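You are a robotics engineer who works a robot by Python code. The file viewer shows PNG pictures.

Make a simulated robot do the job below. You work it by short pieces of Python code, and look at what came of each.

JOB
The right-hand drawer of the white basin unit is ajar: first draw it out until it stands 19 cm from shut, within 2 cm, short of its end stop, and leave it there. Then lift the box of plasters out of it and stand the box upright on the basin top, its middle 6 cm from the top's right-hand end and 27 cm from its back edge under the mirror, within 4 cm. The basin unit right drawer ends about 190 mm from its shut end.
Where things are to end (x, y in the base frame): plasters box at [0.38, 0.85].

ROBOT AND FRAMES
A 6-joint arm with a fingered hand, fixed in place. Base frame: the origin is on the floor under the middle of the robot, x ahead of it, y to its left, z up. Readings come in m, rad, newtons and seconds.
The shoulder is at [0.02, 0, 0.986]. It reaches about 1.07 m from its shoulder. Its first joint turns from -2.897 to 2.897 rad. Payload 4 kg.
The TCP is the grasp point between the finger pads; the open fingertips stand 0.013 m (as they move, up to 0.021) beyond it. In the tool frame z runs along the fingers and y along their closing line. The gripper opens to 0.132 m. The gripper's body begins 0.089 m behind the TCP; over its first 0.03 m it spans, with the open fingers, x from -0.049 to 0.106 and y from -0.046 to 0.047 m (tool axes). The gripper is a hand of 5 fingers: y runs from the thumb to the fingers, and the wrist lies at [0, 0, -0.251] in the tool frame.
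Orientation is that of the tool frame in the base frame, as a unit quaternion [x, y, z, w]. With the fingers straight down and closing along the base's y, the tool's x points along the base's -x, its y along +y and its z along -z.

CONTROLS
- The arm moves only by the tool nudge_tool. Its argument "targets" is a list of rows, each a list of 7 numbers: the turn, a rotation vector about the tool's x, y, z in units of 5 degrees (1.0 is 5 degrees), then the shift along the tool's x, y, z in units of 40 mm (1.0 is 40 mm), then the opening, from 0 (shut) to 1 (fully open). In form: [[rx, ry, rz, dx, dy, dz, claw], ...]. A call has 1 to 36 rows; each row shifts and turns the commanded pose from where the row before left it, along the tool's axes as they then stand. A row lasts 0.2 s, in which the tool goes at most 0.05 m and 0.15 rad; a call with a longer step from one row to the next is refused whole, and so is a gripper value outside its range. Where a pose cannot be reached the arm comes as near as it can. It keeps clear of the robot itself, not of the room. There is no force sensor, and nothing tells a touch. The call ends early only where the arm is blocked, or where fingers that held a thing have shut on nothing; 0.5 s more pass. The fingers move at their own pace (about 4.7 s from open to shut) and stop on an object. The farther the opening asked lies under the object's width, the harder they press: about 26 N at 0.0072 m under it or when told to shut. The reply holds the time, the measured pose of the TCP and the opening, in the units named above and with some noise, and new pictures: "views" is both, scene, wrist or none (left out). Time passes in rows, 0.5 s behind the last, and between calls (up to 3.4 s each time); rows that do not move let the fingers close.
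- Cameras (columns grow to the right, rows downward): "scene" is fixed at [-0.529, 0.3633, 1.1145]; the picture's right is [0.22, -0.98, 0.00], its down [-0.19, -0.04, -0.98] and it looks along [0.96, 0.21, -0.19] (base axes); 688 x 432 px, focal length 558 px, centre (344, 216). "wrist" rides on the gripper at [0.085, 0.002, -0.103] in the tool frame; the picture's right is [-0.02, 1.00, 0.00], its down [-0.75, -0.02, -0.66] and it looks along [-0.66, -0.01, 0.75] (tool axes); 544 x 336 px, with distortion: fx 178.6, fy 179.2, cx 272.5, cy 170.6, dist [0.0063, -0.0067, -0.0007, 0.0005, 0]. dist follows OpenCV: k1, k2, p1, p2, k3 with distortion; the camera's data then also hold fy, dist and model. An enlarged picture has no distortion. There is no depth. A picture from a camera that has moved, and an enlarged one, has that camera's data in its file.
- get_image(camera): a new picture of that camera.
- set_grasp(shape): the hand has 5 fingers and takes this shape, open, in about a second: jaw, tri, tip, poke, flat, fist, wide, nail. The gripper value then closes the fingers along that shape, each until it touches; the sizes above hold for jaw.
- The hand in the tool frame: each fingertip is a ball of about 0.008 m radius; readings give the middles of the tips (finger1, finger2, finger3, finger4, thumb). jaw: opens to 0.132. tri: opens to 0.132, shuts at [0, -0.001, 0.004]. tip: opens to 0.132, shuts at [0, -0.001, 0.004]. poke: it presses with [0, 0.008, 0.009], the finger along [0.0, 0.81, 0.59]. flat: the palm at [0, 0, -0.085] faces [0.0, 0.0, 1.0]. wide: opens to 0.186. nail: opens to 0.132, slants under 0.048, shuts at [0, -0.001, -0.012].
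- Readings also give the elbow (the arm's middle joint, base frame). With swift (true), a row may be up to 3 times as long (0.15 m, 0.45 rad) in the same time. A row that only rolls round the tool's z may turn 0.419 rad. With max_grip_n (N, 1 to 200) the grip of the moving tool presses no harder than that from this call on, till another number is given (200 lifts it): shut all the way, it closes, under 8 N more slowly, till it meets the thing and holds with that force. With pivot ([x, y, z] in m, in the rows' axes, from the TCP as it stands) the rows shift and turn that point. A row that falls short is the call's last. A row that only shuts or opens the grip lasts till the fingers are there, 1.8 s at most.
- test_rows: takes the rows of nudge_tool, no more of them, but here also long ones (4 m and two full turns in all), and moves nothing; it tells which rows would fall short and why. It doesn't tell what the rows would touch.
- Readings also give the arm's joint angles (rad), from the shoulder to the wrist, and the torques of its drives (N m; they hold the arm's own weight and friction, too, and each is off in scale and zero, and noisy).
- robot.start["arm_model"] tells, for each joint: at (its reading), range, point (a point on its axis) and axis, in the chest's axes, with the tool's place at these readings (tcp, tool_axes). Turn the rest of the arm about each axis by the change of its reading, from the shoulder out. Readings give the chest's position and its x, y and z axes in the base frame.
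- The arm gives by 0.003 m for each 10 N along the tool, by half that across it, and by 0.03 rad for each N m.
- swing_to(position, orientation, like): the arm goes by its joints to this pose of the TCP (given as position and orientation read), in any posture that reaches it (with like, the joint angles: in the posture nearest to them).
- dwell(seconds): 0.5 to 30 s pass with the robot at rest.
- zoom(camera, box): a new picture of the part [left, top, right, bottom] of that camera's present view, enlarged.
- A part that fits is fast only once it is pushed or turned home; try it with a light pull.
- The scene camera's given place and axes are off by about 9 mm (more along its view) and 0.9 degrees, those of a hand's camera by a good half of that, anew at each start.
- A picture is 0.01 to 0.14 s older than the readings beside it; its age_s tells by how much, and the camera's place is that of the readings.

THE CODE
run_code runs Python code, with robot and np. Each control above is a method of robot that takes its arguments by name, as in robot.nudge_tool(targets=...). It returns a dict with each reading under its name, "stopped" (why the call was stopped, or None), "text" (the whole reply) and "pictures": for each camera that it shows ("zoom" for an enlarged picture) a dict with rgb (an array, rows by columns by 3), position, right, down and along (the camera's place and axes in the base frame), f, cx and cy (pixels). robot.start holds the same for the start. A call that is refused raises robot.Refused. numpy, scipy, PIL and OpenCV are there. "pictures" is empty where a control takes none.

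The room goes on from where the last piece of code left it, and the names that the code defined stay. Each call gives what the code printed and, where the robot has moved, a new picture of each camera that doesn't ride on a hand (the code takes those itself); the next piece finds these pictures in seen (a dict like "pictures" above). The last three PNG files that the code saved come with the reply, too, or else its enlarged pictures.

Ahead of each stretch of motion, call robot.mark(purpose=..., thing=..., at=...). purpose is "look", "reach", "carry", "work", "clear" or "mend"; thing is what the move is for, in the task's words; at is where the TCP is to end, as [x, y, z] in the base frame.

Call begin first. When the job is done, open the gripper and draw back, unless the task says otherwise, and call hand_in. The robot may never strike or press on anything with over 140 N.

Request:
begin()

```text
The code runs in /workdir/runs/start0.
t: 0.0
position: [0.3946, 0.2444, 1.1481]
orientation: [0.0, 1.0, 0.0, 0.0]
gripper_width: 0.132
shape: jaw
fingertips: [[0.0347, 0.0747, 0.0046], [0.0127, 0.074, 0.0048], [-0.0118, 0.0741, 0.0054], [-0.0346, 0.0744, 0.005], [-0.0006, -0.0759, 0.0031]]
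joint angles: [-0.576, 0.105, 0.0, 1.67, -0.002, 1.365, -0.991]
joint torques: [0.13, -14.32, -0.31, -9.58, -0.09, -0.03, 0.06]
elbow: [0.0948, 0.0508, 1.4323]
chest position: [-0.0007, 0.0009, 0.9846]
chest axes: [[1.0, 0.0, 0.0], [0.0, 1.0, 0.0], [0.0, 0.0, 1.0]]
at 0 s; pictures: scene
```

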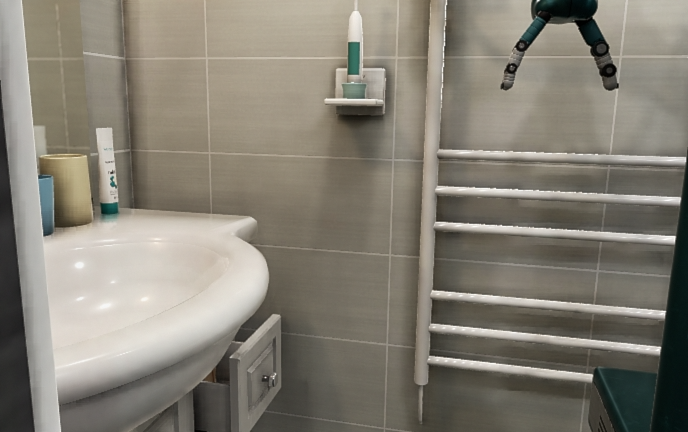

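```python
import json
from PIL import Image
s=robot.start
print(s.keys())
print(s['arm_model'])
for k,v in s['pictures'].items():
    print(k,{a:b for a,b in v.items() if a!='rgb'})
w=robot.get_image(camera='wrist')
print(w['text'])
W0=w['pictures']['wrist']
print({a:b for a,b in W0.items() if a!='rgb'})
Image.fromarray(W0['rgb']).resize((1088,672),Image.LANCZOS).save('w0.png')
z=robot.zoom(camera='scene',box=[170,290,330,432])
Z0=z['pictures']['zoom']
print({a:b for a,b in Z0.items() if a!='rgb'}, Z0['rgb'].shape)
Image.fromarray(Z0['rgb']).save('z0.png')
S0=s['pictures']['scene']
Image.fromarray(S0['rgb']).resize((1376,864),Image.LANCZOS).save('s0.png')
```

```text
dict_keys(['stopped', 'text', 't', 'position', 'orientation', 'gripper_width', 'shape', 'fingertips', 'joint angles', 'joint torques', 'elbow', 'chest position', 'chest axes', 'pictures', 'arm_model'])
{'at': [-0.57648, 0.10542, 0.0, 1.67063, -0.00244, 1.36555, -0.99205], 'range': [[-2.86234, 2.86234], [-1.46608, 2.05949], [0.0, 0.0], [0.03491, 2.56563], [-1.46608, 1.46608], [-2.00713, 2.00713], [-3.00197, 3.00197]], 'point': [[0.02, 0.0, -0.1761], [0.02, 0.0, 0.0], [0.032, 0.0078, 0.1357], [0.0937, 0.0479, 0.448], [0.3249, 0.1982, 0.4318], [0.3938, 0.2433, 0.4147], [0.3937, 0.2433, 0.3447]], 'axis': [[0.0, 0.0, -1.0], [-0.5451, 0.8384, 0.0], [0.0, 0.0, 0.0], [-0.5451, 0.8384, 0.0], [-0.1708, -0.1111, -0.979], [-0.547, 0.8371, 0.0005], [-0.0003, 0.0004, -1.0]], 'slides': [False, False, False, False, False, False, False], 'tcp': [0.3937, 0.2433, 0.1633], 'tool_axes': [[-1.0, 0.0, 0.0003], [0.0, 1.0, 0.0004], [-0.0003, 0.0004, -1.0]]}
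scene {'position': array([-0.529 ,  0.3633,  1.1145]), 'right': array([ 0.2175, -0.9761,  0.    ]), 'down': array([-0.187 , -0.0417, -0.9815]), 'along': array([ 0.958 ,  0.2134, -0.1916]), 'f': 557.8, 'cx': 344.0, 'cy': 216.0, 'age_s': 0.053}
wrist {'position': array([0.3099, 0.2449, 1.2527]), 'right': array([2.020e-02, 9.998e-01, 8.000e-04]), 'down': array([ 0.7523, -0.0157,  0.6586]), 'along': array([ 0.6585, -0.0127, -0.7525]), 'f': 178.6, 'cx': 272.5, 'cy': 170.6, 'fy': 179.2, 'dist': array([ 0.0063, -0.0067, -0.0007,  0.0005,  0.    ]), 'model': 'radial', 'age_s': 0.022}
taken
{'position': array([0.3099, 0.2449, 1.2527]), 'right': array([2.020e-02, 9.998e-01, 8.000e-04]), 'down': array([ 0.7523, -0.0157,  0.6586]), 'along': array([ 0.6585, -0.0127, -0.7525]), 'f': 178.6, 'cx': 272.5, 'cy': 170.6, 'fy': 179.2, 'dist': array([ 0.0063, -0.0067, -0.0007,  0.0005,  0.    ]), 'model': 'radial', 'age_s': 0.022}
{'position': array([-0.529 ,  0.3633,  1.1145]), 'right': array([ 0.2175, -0.9761,  0.    ]), 'down': array([-0.187 , -0.0417, -0.9815]), 'along': array([ 0.958 ,  0.2134, -0.1916]), 'f': 1696.9, 'cx': 630.0, 'cy': -225.1, 'age_s': 0.053} (432, 688, 3)
at 0 s; pictures: w0.png, z0.png, s0.png
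```

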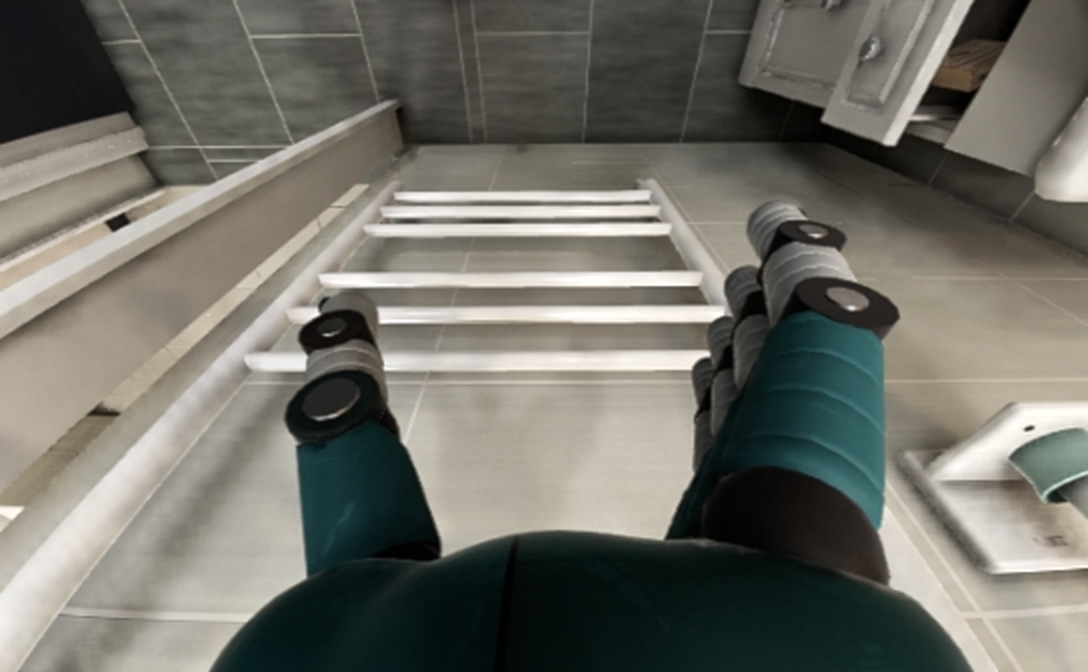

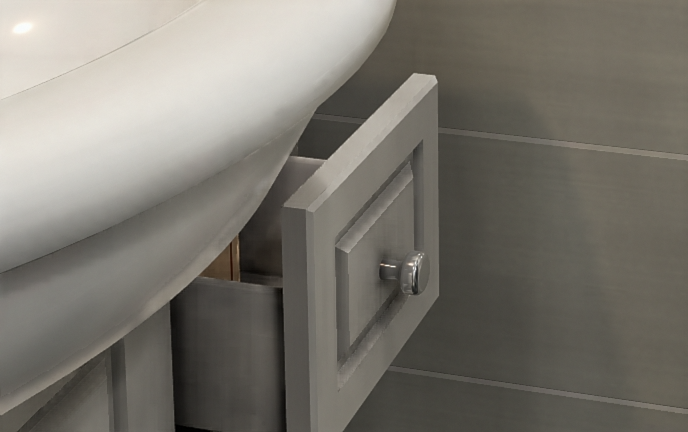

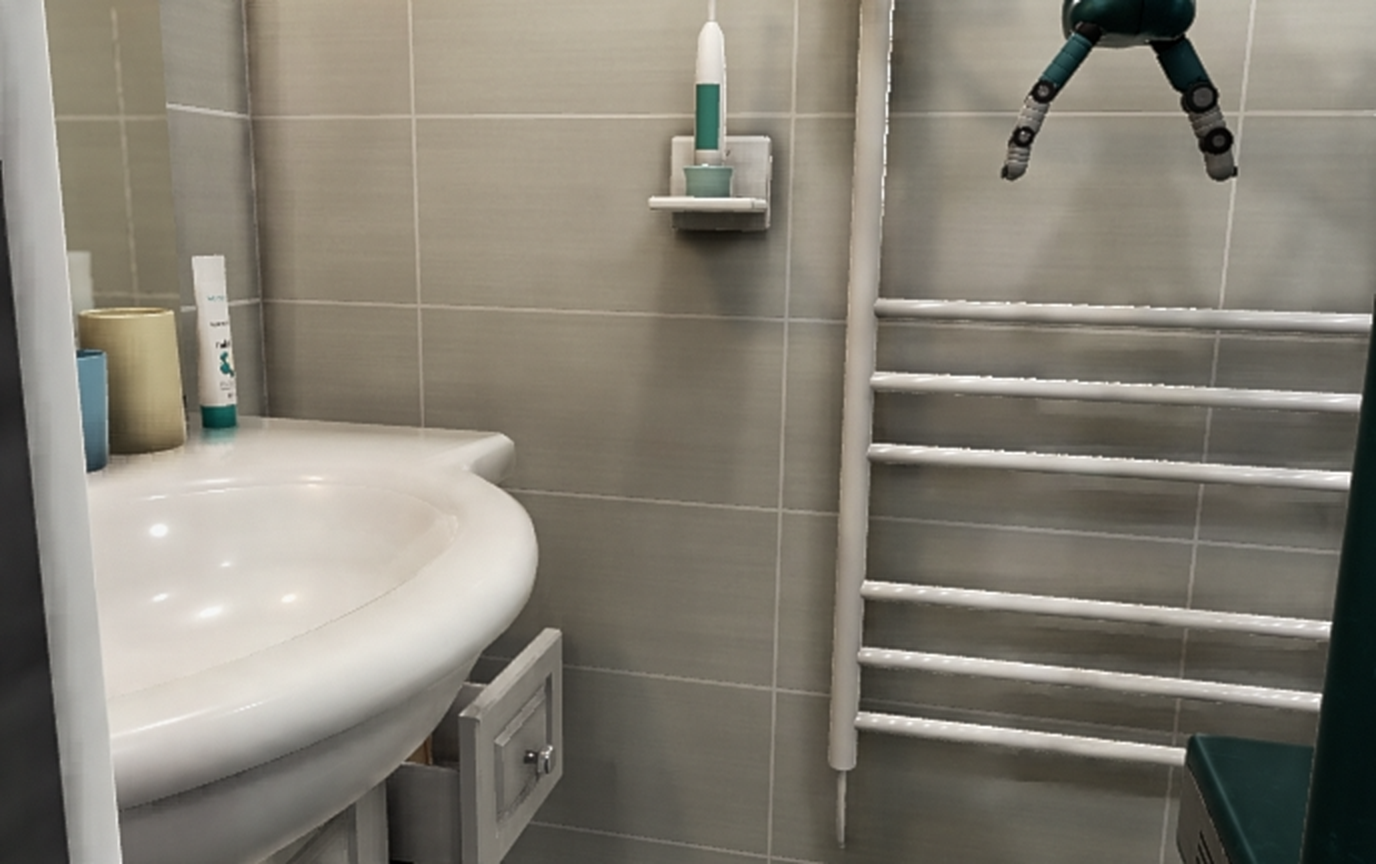

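```python
import cv2
from scipy.spatial.transform import Rotation as Rot
np.set_printoptions(precision=4,suppress=True)
def ray(P,u,v):
    if 'dist' in P and P.get('dist') is not None:
        K=np.array([[P['f'],0,P['cx']],[0,P.get('fy',P['f']),P['cy']],[0,0,1]])
        x,y=cv2.undistortPoints(np.array([[[u,v]]],float),K,np.array(P['dist'],float))[0,0]
    else:
        x=(u-P['cx'])/P['f']; y=(v-P['cy'])/P.get('fy',P['f'])
    d=x*np.array(P['right'])+y*np.array(P['down'])+np.array(P['along'])
    return np.array(P['position']),d/np.linalg.norm(d)
def proj(P,X):
    d=np.array(X)-P['position']
    x=d@P['right']/(d@P['along']); y=d@P['down']/(d@P['along'])
    if 'dist' in P and P.get('dist') is not None:
        k1,k2,p1,p2,k3=P['dist']; r2=x*x+y*y
        f=1+k1*r2+k2*r2*r2+k3*r2**3
        x,y=x*f+2*p1*x*y+p2*(r2+2*x*x), y*f+p1*(r2+2*y*y)+2*p2*x*y
    return np.array([P['cx']+P['f']*x,P['cy']+P.get('fy',P['f'])*y])
def tri(*rs):
    A=np.zeros((3,3));b=np.zeros(3)
    for o,d in rs:
        M=np.eye(3)-np.outer(d,d);A+=M;b+=M@o
    X=np.linalg.solve(A,b)
    return X,[float(np.linalg.norm(np.cross(X-o,d))) for o,d in rs]
def hit(r,ax,val):
    o,d=r; return o+d*(val-o[ax])/d[ax]
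def zoom(cam,box,name):
    Z=robot.zoom(camera=cam,box=box)['pictures']['zoom']
    im=Image.fromarray(Z['rgb']); im=im.resize((im.width*2,im.height*2),Image.LANCZOS); im.save(name)
    return Z
Zw0=zoom('wrist',[380,0,544,101],'zw0.png')
print({a:b for a,b in Zw0.items() if a!='rgb'},Zw0['rgb'].shape)
Zs1=zoom('scene',[20,110,290,280],'zs1.png')
Zs0=zoom('scene',[150,300,350,432],'zs0.png')
```

```text
{'position': array([0.3099, 0.2449, 1.2527]), 'right': array([0.0202, 0.9998, 0.0008]), 'down': array([ 0.7523, -0.0157,  0.6586]), 'along': array([ 0.6585, -0.0127, -0.7525]), 'f': 531.0, 'cx': -317.8, 'cy': 538.1, 'age_s': 0.022} (333, 544, 3)
at 0 s; pictures: zw0.png, zs1.png, zs0.png
```

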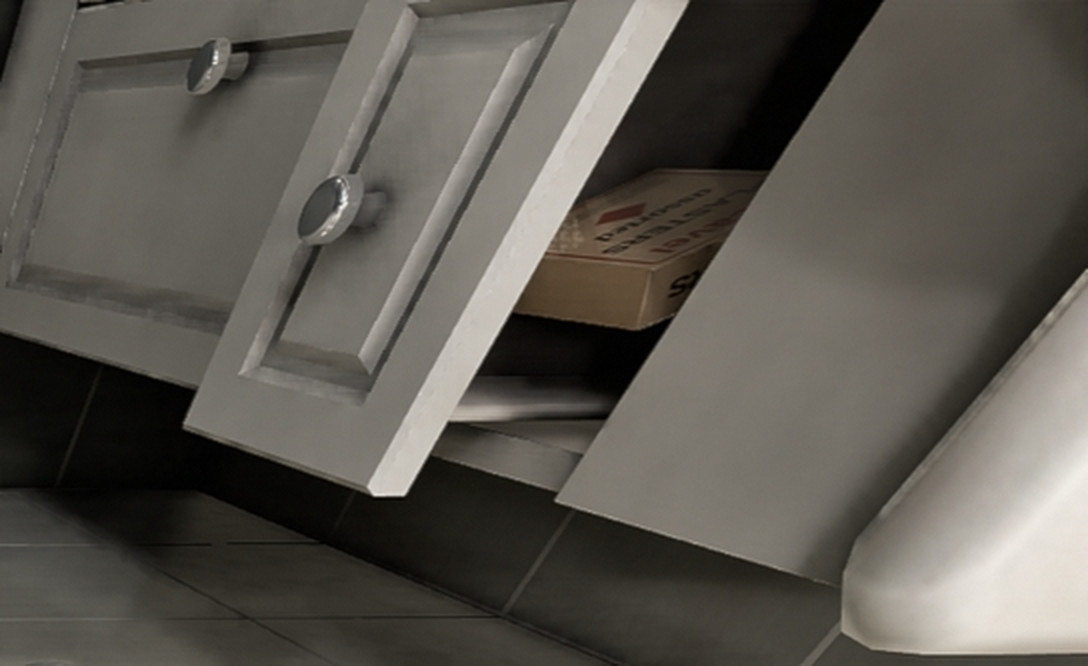

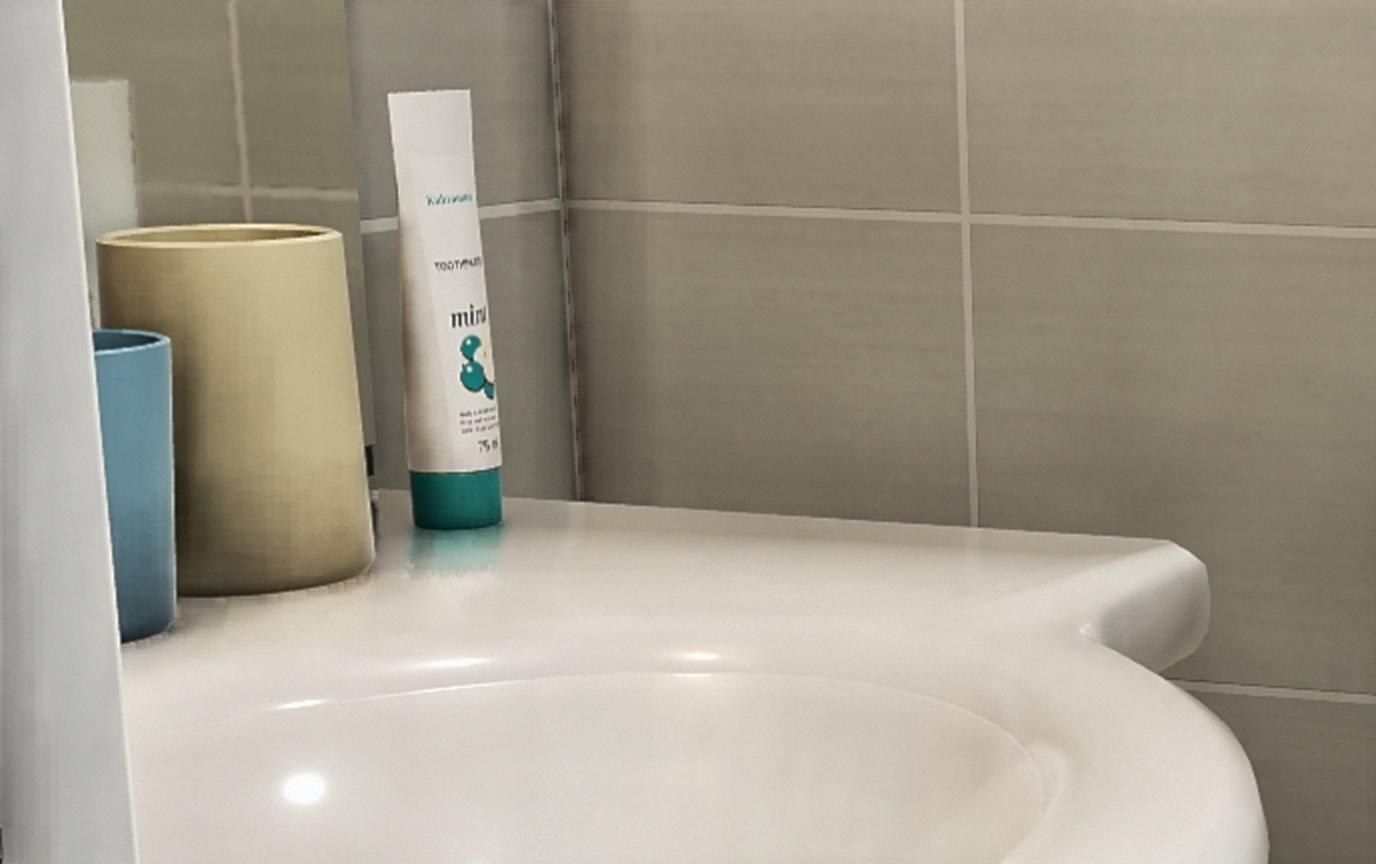

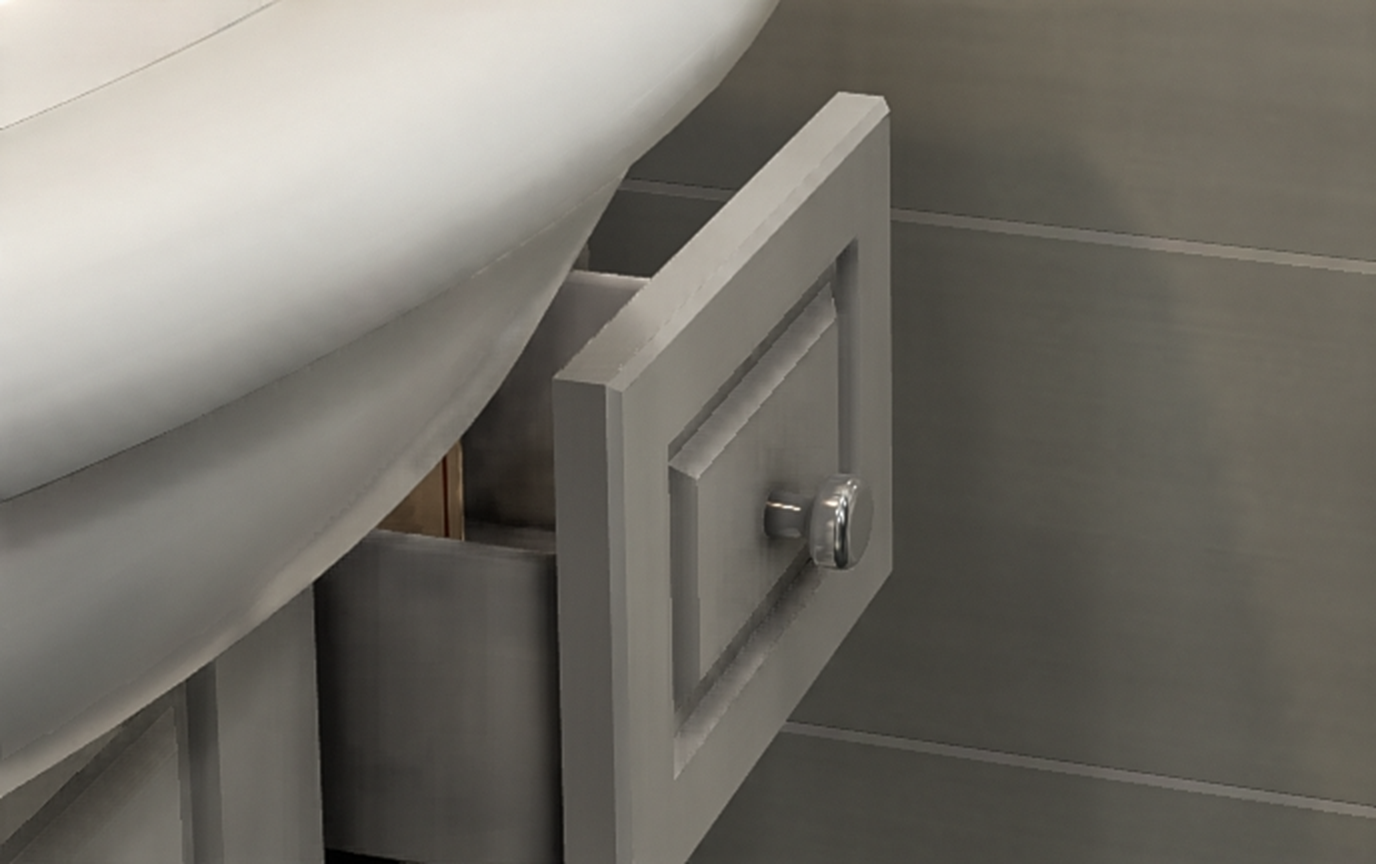

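```python
def r2(P,u,v): return ray(P,(u+.5)/2-.5,(v+.5)/2-.5)
pairs={'knobface':((857,522),(320,208)),
'far top back':((839,92),(406,496)),
'far top front':((884,97),(374,496)),
'far bottom front':((892,571),(183,427)),
'panel far top':((857,237),(365,405))}
for k,(a,b) in pairs.items():
    print(k,tri(r2(Zs0,*a),r2(Zw0,*b)))
print('top corner',tri(r2(Zs1,1207,590),r2(Zw0,842,632)))
print('shelf',tri(r2(S0,650,202),r2(W0,1087,402)))
print('rad bottom',tri(r2(S0,843,768),r2(W0,648,180)))
print('tile',tri(r2(S0,780,510),r2(W0,925,278)))
for n,p in [('thumb',[0.3946,0.2444-0.076,1.1481-.003]),('f1',[0.3946-.035,0.2444+0.074,1.1481-.005])]:
    print(n,proj(S0,p)*2,proj(W0,p)*2)
```

```text
knobface (array([0.3393, 0.678 , 0.6374]), [0.0035252099752563874, 0.0035252099752567877])
far top back (array([0.4383, 0.7168, 0.72  ]), [0.003269469084209298, 0.003269469084209037])
far top front (array([0.4381, 0.7027, 0.7197]), [0.0033516954534421966, 0.0033516954534420973])
far bottom front (array([0.4369, 0.703 , 0.5693]), [0.003427167246087759, 0.0034271672460880025])
panel far top (array([0.4075, 0.7014, 0.6892]), [0.002881528372728228, 0.0028815283727284665])
top corner (array([0.4427, 0.7447, 0.8892]), [0.0058702759016066785, 0.0058702759016065545])
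shelf (array([0.507 , 0.6238, 1.1123]), [0.01562432574201042, 0.015624325742010201])
rad bottom (array([0.5249, 0.4337, 0.5627]), [0.004086922847047581, 0.0040869228470473565])
tile (array([0.4783, 0.5437, 0.9071]), [0.07719067810665577, 0.07719067810665577])
thumb [1209.0924  172.7097] [350.7303 325.6427]
f1 [1004.3123  175.3629] [778.2655 228.033 ]
at 0 s; pictures: none, as the robot has not moved
```

```python
from scipy.optimize import least_squares
AM=s['arm_model']; CH=np.array([0,0,0.9855])
q0=np.array(AM['at']); RNG=np.array(AM['range'])
def fk(q):
    R=np.eye(3);t=np.zeros(3);pts=[]
    for i in range(7):
        p=np.array(AM['point'][i]);a=np.array(AM['axis'][i])
        pts.append(R@p+t+CH)
        if np.linalg.norm(a)<.5: continue
        Ri=Rot.from_rotvec(a/np.linalg.norm(a)*(q[i]-q0[i])).as_matrix()
        t=R@(p-Ri@p)+t; R=R@Ri
    return R@np.array(AM['tcp'])+t+CH, R@np.array(AM['tool_axes']).T, np.array(pts)
IDX=[0,1,3,4,5,6]
def ik(p,R,qi):
    def f(x):
        q=np.zeros(7);q[IDX]=x
        pp,RR,_=fk(q)
        return np.r_[pp-p,0.3*Rot.from_matrix(RR@R.T).as_rotvec()]
    r=least_squares(f,np.clip(np.array(qi)[IDX],RNG[IDX,0]+1e-4,RNG[IDX,1]-1e-4),bounds=(RNG[IDX,0],RNG[IDX,1]))
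    q=np.zeros(7);q[IDX]=r.x
    return q,np.linalg.norm(r.fun)
def ori(pitch,yaw=0):
    p=np.radians(pitch)
    z=np.array([0,np.cos(p),-np.sin(p)]);x=np.array([0,-np.sin(p),-np.cos(p)])
    return Rot.from_euler('z',yaw,degrees=True).as_matrix()@np.c_[x,np.cross(z,x),z]
for pitch in [0,15,30,45]:
    for y in [0.68,0.55]:
        q,e=ik(np.array([.339,y,.64]),ori(pitch),[-1,.7,0,1.7,0,0,-2])
        print(pitch,y,q,round(e,4),fk(q)[2][[3,4,5]].round(2).tolist())
for P in [(.34,.68,.67),(.34,.68,1.02),(.38,.85,.99)]:
  for pitch in [90,75,60]:
    q,e=ik(np.array(P),ori(pitch),[-1,.7,0,1.,0,1,-2])
    print(P,pitch,q,round(e,4),fk(q)[2][[3,4,5]].round(2).tolist())
# door edge, fascia
for n,uv in [('door far edge',(0,332)),('door far edge2',(195,390)),('fascia low corner',(556,501)),('fascia up',(835,587)),('drawer far bottom',(183,427)),('drawer top',(368,488)),('top back',(406,496))]:
    print(n,hit(r2(Zw0,*uv),0,0.438))
for n,uv in [('fascia low corner',(556,501)),('fascia low 2',(885,0)),('front top back',(406,496)),('ftb2',(690,0))]:
    print(n,hit(r2(Zw0,*uv),2,0.72))
for n,uv in [('far',(839,92)),('near',(553,377)),('farf',(884,97)),('nearf',(607,385))]:
    print(n,hit(r2(Zs0,*uv),2,0.72))
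```

```text
0 0.68 [-0.7741  1.6351  0.      1.3777 -1.4459 -0.7662 -2.9624] 0.0 [[0.34, 0.32, 0.92], [0.4, 0.37, 0.65], [0.34, 0.43, 0.64]]
0 0.55 [-0.5603  1.5745  0.      1.5811 -1.4661 -0.4739 -3.002 ] 0.0663 [[0.41, 0.24, 0.94], [0.44, 0.26, 0.67], [0.39, 0.33, 0.66]]
15 0.68 [-0.8018  1.431   0.      1.5819 -1.0955 -0.7145 -2.7211] 0.0 [[0.34, 0.33, 1.01], [0.39, 0.38, 0.74], [0.34, 0.44, 0.71]]
15 0.55 [-0.5996  1.4024  0.      1.8466 -1.2593 -0.5747 -3.002 ] 0.0316 [[0.4, 0.26, 1.02], [0.4, 0.26, 0.75], [0.36, 0.33, 0.72]]
30 0.68 [-0.8673  1.2632  0.      1.6569 -0.7246 -0.5639 -2.4138] 0.0 [[0.31, 0.34, 1.08], [0.37, 0.42, 0.83], [0.34, 0.46, 0.77]]
30 0.55 [-0.6521  1.2579  0.      1.9781 -0.9937 -0.607  -2.87  ] 0.0 [[0.37, 0.27, 1.09], [0.39, 0.28, 0.81], [0.34, 0.33, 0.77]]
45 0.68 [-0.9436  1.16    0.      1.6213 -0.448  -0.2906 -2.1813] 0.0 [[0.27, 0.35, 1.13], [0.35, 0.46, 0.89], [0.34, 0.5, 0.82]]
45 0.55 [-0.7646  1.0985  0.      1.972  -0.6037 -0.4536 -2.4994] 0.0 [[0.33, 0.29, 1.16], [0.37, 0.33, 0.89], [0.34, 0.37, 0.82]]
(0.34, 0.68, 0.67) 90 [-1.1309  1.222   0.      0.9909 -0.0001  0.9287 -2.0107] 0.0 [[0.21, 0.4, 1.1], [0.31, 0.62, 0.97], [0.34, 0.68, 0.92]]
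(0.34, 0.68, 0.67) 75 [-1.074   1.1101  0.      1.3015 -0.1407  0.4945 -1.9862] 0.0 [[0.22, 0.37, 1.15], [0.32, 0.56, 0.97], [0.34, 0.61, 0.91]]
(0.34, 0.68, 0.67) 60 [-1.0122  1.0722  0.      1.5146 -0.2695  0.096  -2.0405] 0.0 [[0.24, 0.36, 1.17], [0.34, 0.51, 0.96], [0.34, 0.55, 0.89]]
(0.34, 0.68, 1.02) 90 [-1.1309  0.966   0.      0.5484 -0.0004  1.6272 -2.0104] 0.0 [[0.19, 0.36, 1.21], [0.3, 0.6, 1.27], [0.34, 0.68, 1.27]]
(0.34, 0.68, 1.02) 75 [-1.0549  0.7457  0.      1.0216 -0.3024  1.1276 -1.7974] 0.0 [[0.19, 0.29, 1.29], [0.32, 0.53, 1.28], [0.34, 0.61, 1.26]]
(0.34, 0.68, 1.02) 60 [-1.0008  0.6222  0.      1.331  -0.3616  0.7028 -1.8379] 0.0 [[0.18, 0.25, 1.33], [0.33, 0.48, 1.27], [0.34, 0.55, 1.24]]
(0.38, 0.85, 0.99) 90 [-1.1703  1.2021  0.      0.2009  0.0009  1.5048 -1.9724] 0.1093 [[0.19, 0.4, 1.11], [0.29, 0.65, 1.2], [0.33, 0.72, 1.21]]
(0.38, 0.85, 0.99) 75 [-1.1309  1.1799  0.      0.2591 -0.2512  1.3104 -1.7417] 0.0667 [[0.21, 0.39, 1.12], [0.32, 0.63, 1.2], [0.33, 0.72, 1.21]]
(0.38, 0.85, 0.99) 60 [-1.0657  1.1734  0.      0.3068 -0.4975  1.082  -1.5564] 0.0261 [[0.23, 0.38, 1.12], [0.36, 0.62, 1.19], [0.36, 0.7, 1.2]]
door far edge [0.438  0.7788 0.1657]
door far edge2 [0.438  0.7761 0.4495]
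fascia low corner [0.438  0.7684 0.7331]
fascia up [0.438  0.7649 0.8547]
drawer far bottom [0.438  0.7045 0.5609]
drawer top [0.438  0.7072 0.7036]
top back [0.438  0.7133 0.7192]
fascia low corner [0.4412 0.7817 0.72  ]
fascia low 2 [0.2816 0.7833 0.72  ]
front top back [0.4378 0.7125 0.72  ]
ftb2 [0.2802 0.7144 0.72  ]
far [0.4436 0.7213 0.72  ]
near [0.2462 0.7246 0.72  ]
farf [0.4427 0.7069 0.72  ]
nearf [0.2449 0.7099 0.72  ]
at 0 s; pictures: none, as the robot has not moved
```

```python
def vplane(rs,rw):
    o,d=rs; n=np.cross(d,[0,0,1.]); o2,d2=rw
    return o2+d2*((o-o2)@n)/(d2@n)
a=vplane(r2(Zs0,449,500),r2(Zw0,656,266)); b=vplane(r2(Zs0,462,500),r2(Zw0,636,330))
print(a,b)
for z in [0.68,0.70,0.71,0.72]:
    print(z,hit(r2(Zw0,656,266),2,z),hit(r2(Zw0,636,330),2,z),hit(r2(Zw0,722,241),2,z))
for z in [0.58,0.59,0.6]:
    print(z,hit(r2(Zw0,655,169),2,z))
print('side top near',hit(r2(Zs0,553,556),1,0.724),hit(r2(Zs0,380,531),0,0.255),'bottom',hit(r2(Zs0,326,850),0,0.255))
print('side top far',hit(r2(Zs0,640,278),0,0.425),hit(r2(Zw0,450,421),0,0.425))
print('door edge',hit(r2(Zs0,318,700),0,0.24))
for uv in [(1085,630),(1170,541),(1270,850),(1180,690),(457,525),(590,503),(1045,790),(700,673)]:
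    print(uv,hit(r2(Zs1,*uv),2,0.9),hit(r2(Zs1,*uv),2,0.91))
print(hit(r2(Zs1,1170,541),0,0.44),hit(r2(Zs1,590,503),0,0.44))
def ori(pitch,yaw=0):
    p=np.radians(pitch)
    z=np.array([0,np.cos(p),-np.sin(p)]);x=np.array([0,np.sin(p),np.cos(p)])
    return Rot.from_euler('z',yaw,degrees=True).as_matrix()@np.c_[x,np.cross(z,x),z]
for P in [(.38,.85,1.0),(.37,.83,1.0),(.365,.815,1.0),(.365,.815,.98)]:
  for pitch in [75,70,65,60,55,50,45]:
   for yaw in [0,-20]:
    q,e=ik(np.array(P),ori(pitch,yaw),[-1,.7,0,1.,0,1,1])
    print(P,pitch,yaw,q,round(e,4))
```

```text
[0.3606 0.8115 0.6676] [0.3838 0.819  0.6691]
0.68 [0.3596 0.7996 0.68  ] [0.3824 0.8084 0.68  ] [0.3515 0.821  0.68  ]
0.7 [0.3578 0.7802 0.7   ] [0.3799 0.7887 0.7   ] [0.3501 0.8009 0.7   ]
0.71 [0.357  0.7705 0.71  ] [0.3786 0.7788 0.71  ] [0.3494 0.7908 0.71  ]
0.72 [0.3561 0.7608 0.72  ] [0.3773 0.769  0.72  ] [0.3486 0.7808 0.72  ]
0.58 [0.3304 0.8668 0.58  ]
0.59 [0.3301 0.8576 0.59  ]
0.6 [0.3298 0.8484 0.6   ]
side top near [0.2406 0.724  0.6754] [0.255  0.7777 0.6687] bottom [0.255  0.7977 0.5769]
side top far [0.425  0.7786 0.6637] [0.425  0.7911 0.6316]
door edge [0.24   0.7893 0.6289]
(1085, 630) [0.3451 0.7541 0.9   ] [0.3043 0.7359 0.91  ]
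(1170, 541) [0.4991 0.7856 0.9   ] [0.4511 0.7659 0.91  ]
(1270, 850) [0.1223 0.6066 0.9   ] [0.0919 0.5953 0.91  ]
(1180, 690) [0.2735 0.6912 0.9   ] [0.2361 0.676  0.91  ]
(457, 525) [0.4679 1.0805 0.9   ] [0.4214 1.0471 0.91  ]
(590, 503) [0.5243 1.0565 0.9   ] [0.4752 1.0242 0.91  ]
(1045, 790) [0.1607 0.6851 0.9   ] [0.1285 0.6701 0.91  ]
(700, 673) [0.2612 0.8486 0.9   ] [0.2244 0.826  0.91  ]
[0.44   0.7613 0.9123] [0.44   1.0011 0.9172]
(0.38, 0.85, 1.0) 75 0 [-1.1321  1.169   0.      0.2589 -0.2467  1.3169  1.3973] 0.069
(0.38, 0.85, 1.0) 75 -20 [-1.1655  1.1919  0.      0.2021 -0.0315  1.3552  1.5486] 0.0613
(0.38, 0.85, 1.0) 70 0 [-1.1085  1.1608  0.      0.2857 -0.3519  1.2366  1.4833] 0.0555
(0.38, 0.85, 1.0) 70 -20 [-1.162   1.1934  0.      0.2032 -0.05    1.3012  1.5644] 0.0446
(0.38, 0.85, 1.0) 65 0 [-1.0865  1.1587  0.      0.3011 -0.4336  1.1605  1.5447] 0.042
(0.38, 0.85, 1.0) 65 -20 [-1.158   1.1957  0.      0.2044 -0.0683  1.2458  1.5791] 0.0281
(0.38, 0.85, 1.0) 60 0 [-1.0661  1.1613  0.      0.3085 -0.4981  1.0871  1.5884] 0.0284
(0.38, 0.85, 1.0) 60 -20 [-1.1537  1.199   0.      0.2054 -0.085   1.1889  1.5915] 0.0116
(0.38, 0.85, 1.0) 55 0 [-1.0469  1.1676  0.      0.3108 -0.5511  1.0144  1.6194] 0.0149
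(0.38, 0.85, 1.0) 55 -20 [-1.1528  1.0977  0.      0.4486 -0.0715  0.9844  1.5738] 0.0
(0.38, 0.85, 1.0) 50 0 [-1.0285  1.177   0.      0.3096 -0.5959  0.9409  1.6408] 0.0016
(0.38, 0.85, 1.0) 50 -20 [-1.1524  0.9907  0.      0.716  -0.0602  0.737   1.5581] 0.0
(0.38, 0.85, 1.0) 45 0 [-1.0275  1.0359  0.      0.6643 -0.4864  0.6726  1.4854] 0.0
(0.38, 0.85, 1.0) 45 -20 [-1.1511  0.9324  0.      0.8801 -0.0584  0.5441  1.551 ] 0.0
(0.37, 0.83, 1.0) 75 0 [-1.1279  1.1488  0.      0.287  -0.2876  1.3397  1.432 ] 0.0539
(0.37, 0.83, 1.0) 75 -20 [-1.1668  1.1832  0.      0.2028 -0.0351  1.3979  1.5532] 0.0449
(0.37, 0.83, 1.0) 70 0 [-1.1012  1.1384  0.      0.3178 -0.4046  1.2548  1.5252] 0.0407
(0.37, 0.83, 1.0) 70 -20 [-1.1622  1.1836  0.      0.2051 -0.0613  1.3436  1.5755] 0.0282
(0.37, 0.83, 1.0) 65 0 [-1.0778  1.1364  0.      0.332  -0.489   1.1781  1.5865] 0.0272
(0.37, 0.83, 1.0) 65 -20 [-1.1567  1.1847  0.      0.2076 -0.0875  1.288   1.5964] 0.0116
(0.37, 0.83, 1.0) 60 0 [-1.0565  1.1396  0.      0.3372 -0.5541  1.1052  1.6284] 0.0136
(0.37, 0.83, 1.0) 60 -20 [-1.1559  1.0787  0.      0.4569 -0.0702  1.0823  1.5756] 0.0
(0.37, 0.83, 1.0) 55 0 [-1.0365  1.1466  0.      0.337  -0.6071  1.0332  1.6573] 0.0
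(0.37, 0.83, 1.0) 55 -20 [-1.1558  0.9678  0.      0.7273 -0.0564  0.8358  1.5585] 0.0
(0.37, 0.83, 1.0) 50 0 [-1.0385  0.9931  0.      0.7143 -0.4634  0.7525  1.4759] 0.0
(0.37, 0.83, 1.0) 50 -20 [-1.1545  0.9048  0.      0.896  -0.054   0.643   1.5516] 0.0
(0.37, 0.83, 1.0) 45 0 [-1.0288  0.9393  0.      0.8712 -0.4494  0.5741  1.4244] 0.0
(0.37, 0.83, 1.0) 45 -20 [-1.153   0.8617  0.      1.0266 -0.0546  0.4684  1.5467] 0.0
(0.365, 0.815, 1.0) 75 0 [-1.1201  1.1304  0.      0.3164 -0.3288  1.3489  1.4638] 0.0436
(0.365, 0.815, 1.0) 75 -20 [-1.1649  1.1768  0.      0.2042 -0.0411  1.4275  1.5572] 0.0334
(0.365, 0.815, 1.0) 70 0 [-1.0919  1.1201  0.      0.3465 -0.4495  1.2629  1.5579] 0.0306
(0.365, 0.815, 1.0) 70 -20 [-1.1583  1.1754  0.      0.2094 -0.0803  1.3718  1.5904] 0.0168
(0.365, 0.815, 1.0) 65 0 [-1.0679  1.1189  0.      0.3581 -0.5336  1.187   1.6173] 0.0172
(0.365, 0.815, 1.0) 65 -20 [-1.1504  1.1748  0.      0.2148 -0.1187  1.3145  1.621 ] 0.0002
(0.365, 0.815, 1.0) 60 0 [-1.0461  1.123   0.      0.3607 -0.5981  1.1149  1.6573] 0.0036
(0.365, 0.815, 1.0) 60 -20 [-1.1552  0.981   0.      0.6666 -0.0589  0.9704  1.5617] 0.0
(0.365, 0.815, 1.0) 55 0 [-1.0458  0.9922  0.      0.6783 -0.4634  0.8721  1.4932] 0.0
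(0.365, 0.815, 1.0) 55 -20 [-1.1541  0.9059  0.      0.8564 -0.054   0.7687  1.5528] 0.0
(0.365, 0.815, 1.0) 50 0 [-1.0367  0.9273  0.      0.8538 -0.4368  0.6862  1.433 ] 0.0
(0.365, 0.815, 1.0) 50 -20 [-1.1525  0.8546  0.      0.9994 -0.0536  0.59    1.5475] 0.0
(0.365, 0.815, 1.0) 45 0 [-1.0253  0.8869  0.      0.9812 -0.4372  0.5224  1.3945] 0.0
(0.365, 0.815, 1.0) 45 -20 [-1.1507  0.8178  0.      1.1164 -0.0551  0.4227  1.5431] 0.0
(0.365, 0.815, 0.98) 75 0 [-1.1169  1.1535  0.      0.3156 -0.3405  1.3354  1.4705] 0.039
(0.365, 0.815, 0.98) 75 -20 [-1.1639  1.1993  0.      0.2047 -0.047   1.414   1.5619] 0.029
(0.365, 0.815, 0.98) 70 0 [-1.0901  1.1448  0.      0.3422 -0.4525  1.2523  1.5563] 0.0259
(0.365, 0.815, 0.98) 70 -20 [-1.1572  1.1982  0.      0.2096 -0.085   1.3581  1.5936] 0.0124
(0.365, 0.815, 0.98) 65 0 [-1.0667  1.1443  0.      0.3528 -0.5328  1.1773  1.6116] 0.0125
(0.365, 0.815, 0.98) 65 -20 [-1.1556  1.0984  0.      0.4417 -0.0709  1.1651  1.5758] 0.0
(0.365, 0.815, 0.98) 60 0 [-1.0517  1.1044  0.      0.4567 -0.5277  1.0556  1.5806] 0.0
(0.365, 0.815, 0.98) 60 -20 [-1.1557  0.9803  0.      0.7239 -0.0541  0.914   1.5564] 0.0
(0.365, 0.815, 0.98) 55 0 [-1.0491  0.9888  0.      0.7421 -0.4312  0.8175  1.4544] 0.0
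(0.365, 0.815, 0.98) 55 -20 [-1.1544  0.9131  0.      0.8975 -0.0515  0.7205  1.5495] 0.0
(0.365, 0.815, 0.98) 50 0 [-1.0386  0.9338  0.      0.8968 -0.4192  0.6409  1.4073] 0.0
(0.365, 0.815, 0.98) 50 -20 [-1.1527  0.8661  0.      1.0324 -0.052   0.5455  1.5448] 0.0
(0.365, 0.815, 0.98) 45 0 [-1.0265  0.8983  0.      1.0149 -0.4259  0.4813  1.3733] 0.0
(0.365, 0.815, 0.98) 45 -20 [-1.1509  0.8325  0.      1.1441 -0.054   0.3803  1.5406] 0.0
at 0 s; pictures: none, as the robot has not moved
```

```python
robot.mark(purpose='reach',thing='knob of the right-hand drawer',at=[0.339,0.68,0.64])
r=robot.set_grasp(shape='tri')
print(r['text'])
Zh=zoom('scene',[470,0,660,120],'zh.png')
def wrist(name):
    P=robot.get_image(camera='wrist')['pictures']['wrist']
    Image.fromarray(P['rgb']).resize((1088,672),Image.LANCZOS).save(name); return P
W1=wrist('w1.png')
```

```text
t: 0.9
position: [0.3946, 0.2444, 1.1481]
orientation: [0.0, 1.0, 0.0, 0.0]
gripper_width: 0.1321
shape: tri
fingertips: [[0.0347, 0.0992, -0.0087], [0.0127, 0.074, 0.0048], [-0.0118, 0.0741, 0.0054], [-0.0352, 0.0997, -0.0093], [-0.0006, -0.0759, 0.0031]]
joint angles: [-0.576, 0.105, 0.0, 1.67, -0.003, 1.365, -0.991]
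joint torques: [0.16, -13.83, -0.08, -9.42, -0.06, -0.09, 0.04]
elbow: [0.0948, 0.0508, 1.4323]
chest position: [-0.0007, 0.0009, 0.9846]
chest axes: [[1.0, 0.0, 0.0], [0.0, 1.0, 0.0], [0.0, 0.0, 1.0]]
at 1 s; pictures: scene, zh.png, w1.png
```

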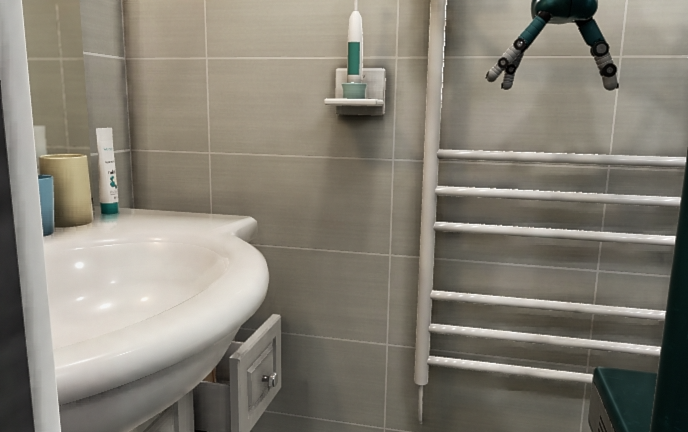

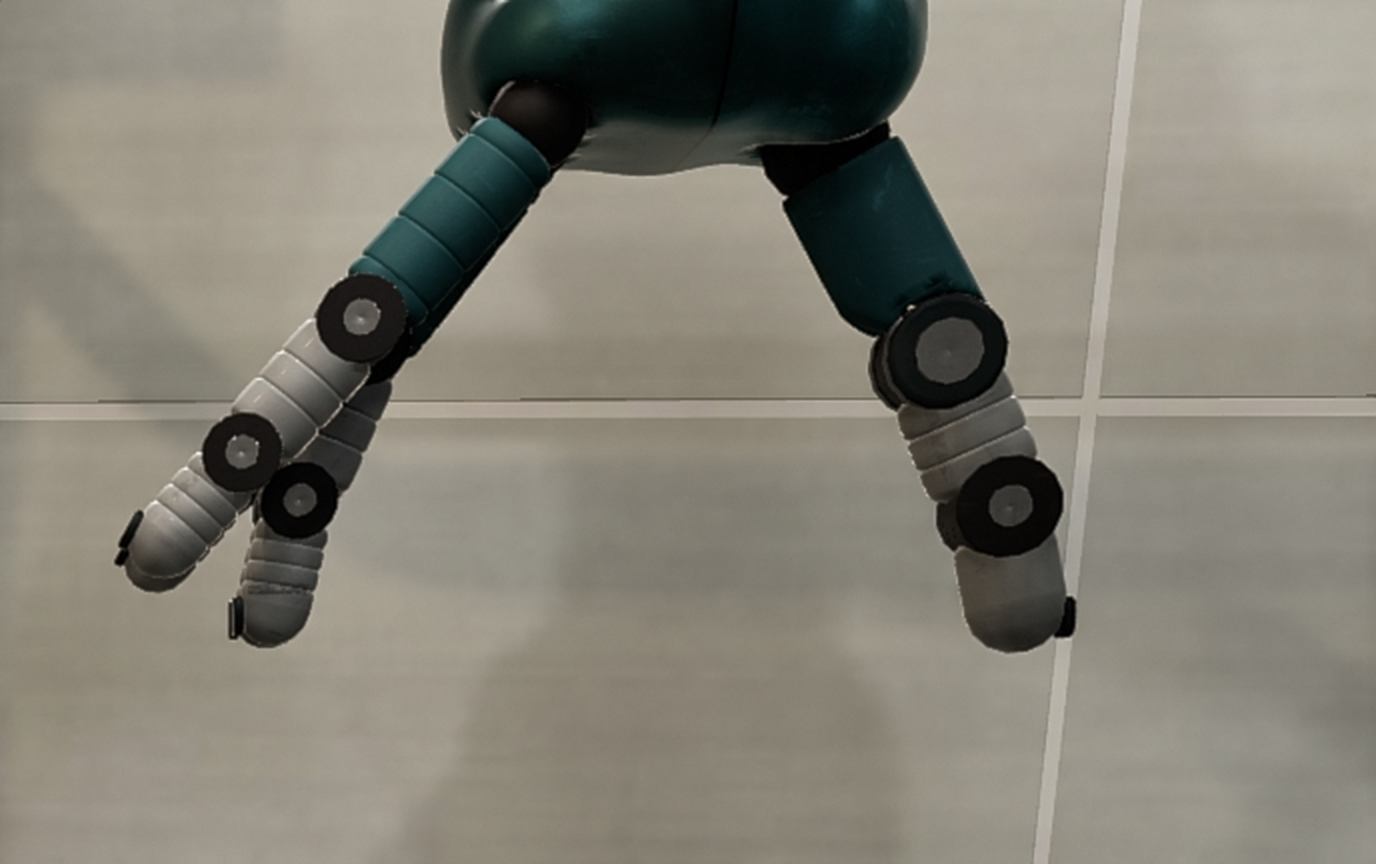

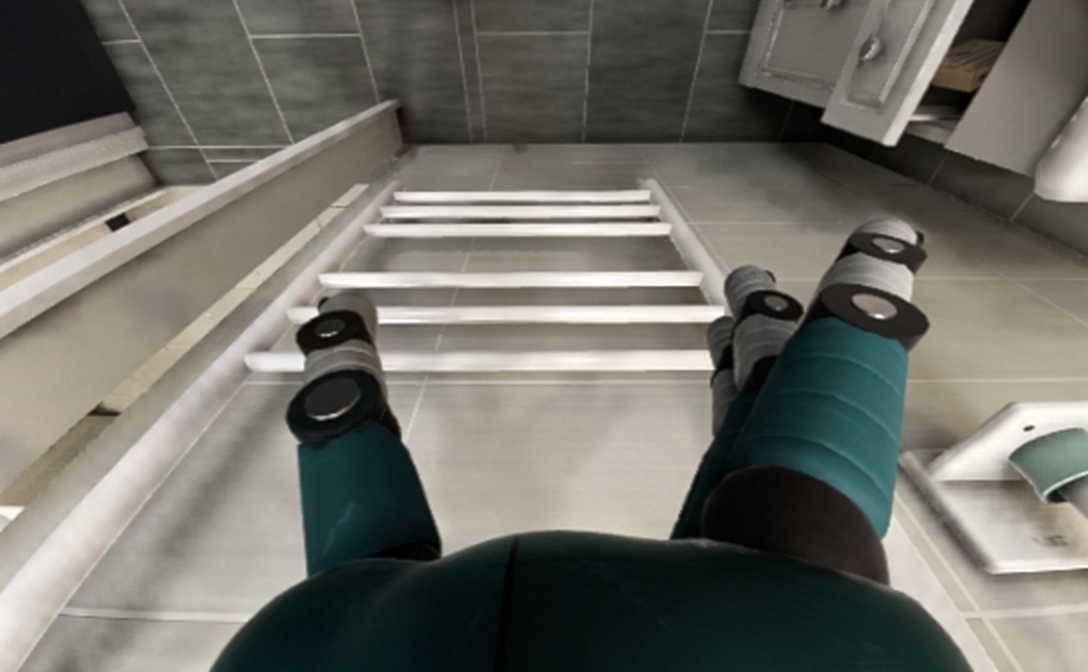

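```python
from scipy.interpolate import CubicSpline, PchipInterpolator
from scipy.spatial.transform import Slerp
cmdP=np.array(r['position']);cmdR=Rot.from_quat(r['orientation']).as_matrix();cmdG=1.0
last=r
Zh_tips=np.array(r['position'])+np.array(r['fingertips'])@cmdR.T
def mkrows(poses):
    p,R=cmdP.copy(),cmdR.copy();rows=[]
    for P,RR,g in poses:
        rv=Rot.from_matrix(R.T@RR).as_rotvec(); d=R.T@(np.array(P)-p)
        rows.append([*(np.degrees(rv)/5),*(d/0.04),float(g)]); p,R=np.array(P),RR
    return [[float(x) for x in row] for row in rows]
def check(poses,verbose=True):
    q=np.array(last['joint angles']);rows=np.array(mkrows(poses))
    print('n',len(rows),'max step',np.linalg.norm(rows[:,3:6],axis=1).max()*.04,'rot',np.radians(np.linalg.norm(rows[:,:3],axis=1).max()*5))
    for i,(P,R,g) in enumerate(poses):
        q,e=ik(np.array(P),R,q); pts=fk(q)[2]
        hp=np.array(P)+np.array([[.04,.111,-.01],[-.04,.111,-.01],[0,-.086,0],[.106,0,-.1]])@R.T
        if verbose and (i%2==0 or i==len(poses)-1): print(i,np.round(P,3),q[IDX].round(2),round(e,4),'el',pts[3].round(2),'j5',pts[4].round(2),'handx',hp[:,0].max().round(3))
    print(robot.test_rows(targets=rows.tolist())['text'])
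def go(poses,**kw):
    global cmdP,cmdR,cmdG,last
    res=robot.nudge_tool(targets=mkrows(poses),**kw)
    cmdP,cmdR,cmdG=np.array(poses[-1][0],float),poses[-1][1],poses[-1][2]
    last=res; print(res['text'])
    print('err',np.array(res['position'])-cmdP,np.degrees((Rot.from_quat(res['orientation'])*Rot.from_matrix(cmdR).inv()).as_rotvec()))
    return res
def ease(n,a=0.25):
    t=(np.arange(n)+.5)/n; v=np.minimum(1,np.minimum(t,1-t)/a); return np.cumsum(v)/v.sum()
def bez(ps,u):
    ps=[np.array(p,float) for p in ps]
    while len(ps)>1: ps=[a*(1-u)+b*u for a,b in zip(ps,ps[1:])]
    return ps[0]
def tips(res):
    return np.array(res['position'])+np.array(res['fingertips'])@Rot.from_quat(res['orientation']).as_matrix().T
sl=Slerp([0,1],Rot.from_matrix([cmdR,ori(25)]))
ctrl=[cmdP,(0.30,0.38,1.03),(0.335,0.52,0.76),(0.339,0.615,0.665)]
poses=[(bez(ctrl,u),sl(min(u,1)).as_matrix(),1-0.58*u) for u in ease(22,0.2)]
check(poses)
```

```text
n 22 max step 0.039002374985839416 rot 0.10567119000127997
0 [0.393 0.247 1.146] [-0.57  0.11  1.67 -0.04  1.36 -0.95] 0.0 el [0.1  0.05 1.43] j5 [0.33 0.2  1.41] handx 0.434
2 [0.379 0.268 1.126] [-0.55  0.13  1.71 -0.28  1.31 -0.67] 0.0 el [0.1  0.05 1.43] j5 [0.34 0.19 1.4 ] handx 0.429
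4 [0.359 0.31  1.081] [-0.54  0.18  1.79 -0.5   1.15 -0.34] 0.0 el [0.12 0.06 1.43] j5 [0.35 0.2  1.36] handx 0.424
6 [0.343 0.356 1.024] [-0.56  0.26  1.89 -0.58  0.92 -0.15] 0.0 el [0.15 0.08 1.41] j5 [0.36 0.22 1.3 ] handx 0.424
8 [0.334 0.401 0.962] [-0.58  0.37  1.98 -0.62  0.66 -0.03] 0.0 el [0.19 0.11 1.4 ] j5 [0.38 0.23 1.23] handx 0.429
10 [0.33  0.445 0.898] [-0.6   0.51  2.03 -0.66  0.39  0.06] 0.0 el [0.23 0.15 1.36] j5 [0.39 0.25 1.16] handx 0.436
12 [0.33  0.487 0.835] [-0.62  0.68  2.05 -0.71  0.12  0.14] 0.0 el [0.28 0.18 1.31] j5 [0.4  0.27 1.08] handx 0.443
14 [0.332 0.528 0.775] [-0.64  0.86  2.03 -0.79 -0.12  0.2 ] 0.0 el [0.32 0.22 1.25] j5 [0.4  0.29 1.  ] handx 0.45
16 [0.335 0.566 0.723] [-0.67  1.04  1.97 -0.87 -0.35  0.27] 0.0 el [0.34 0.26 1.18] j5 [0.4  0.3  0.92] handx 0.453
18 [0.338 0.598 0.683] [-0.71  1.18  1.9  -0.95 -0.54  0.35] 0.0 el [0.35 0.29 1.12] j5 [0.39 0.32 0.85] handx 0.452
20 [0.339 0.613 0.667] [-0.74  1.25  1.86 -0.98 -0.63  0.4 ] 0.0 el [0.35 0.3  1.09] j5 [0.39 0.33 0.82] handx 0.45
21 [0.339 0.615 0.665] [-0.74  1.25  1.85 -0.98 -0.64  0.41] 0.0 el [0.35 0.3  1.09] j5 [0.39 0.33 0.82] handx 0.45
every row is in reach
fingertips at the last pose, as now bent (base frame): [[0.437, 0.621, 0.702], [0.412, 0.624, 0.675], [0.412, 0.614, 0.653], [0.437, 0.592, 0.638], [0.262, 0.617, 0.665]]
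at 1 s; pictures: scene
```

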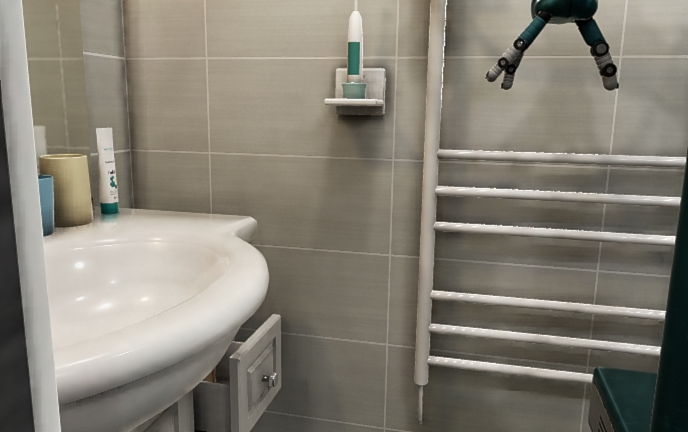

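```python
r2_=go(poses)
T2=tips(r2_);print(T2)
W2=wrist('w2.png')
Zs2=zoom('scene',[190,290,390,416],'zs2.png')
Zw2=zoom('wrist',[130,0,420,180],'zw2.png')
```

```text
t: 5.8
position: [0.338, 0.6133, 0.6663]
orientation: [0.595, 0.596, 0.381, -0.382]
gripper_width: 0.055
shape: tri
fingertips: [[0.035, 0.1009, -0.0119], [0.0122, 0.0342, 0.0048], [-0.0111, 0.0347, 0.0046], [-0.0356, 0.1009, -0.0126], [-0.0007, -0.0385, 0.0029]]
joint angles: [-0.74, 1.253, 0.0, 1.854, -0.993, -0.639, 0.4]
joint torques: [0.48, -29.35, -0.02, -2.69, -2.29, -0.57, 0.0]
elbow: [0.3486, 0.3005, 1.0899]
joints allow a turn about the tool's z of: [2.618, -3.316]
chest position: [-0.0007, 0.0009, 0.9846]
chest axes: [[1.0, 0.0, 0.0], [0.0, 1.0, 0.0], [0.0, 0.0, 1.0]]
err [-0.001  -0.0017  0.0013] [0.2903 0.0248 0.1119]
[[0.4389 0.6173 0.703 ]
 [0.3722 0.6228 0.6754]
 [0.3727 0.6129 0.6543]
 [0.4389 0.5872 0.6392]
 [0.2995 0.6156 0.6645]]
at 6 s; pictures: scene, w2.png, zs2.png, zw2.png
```

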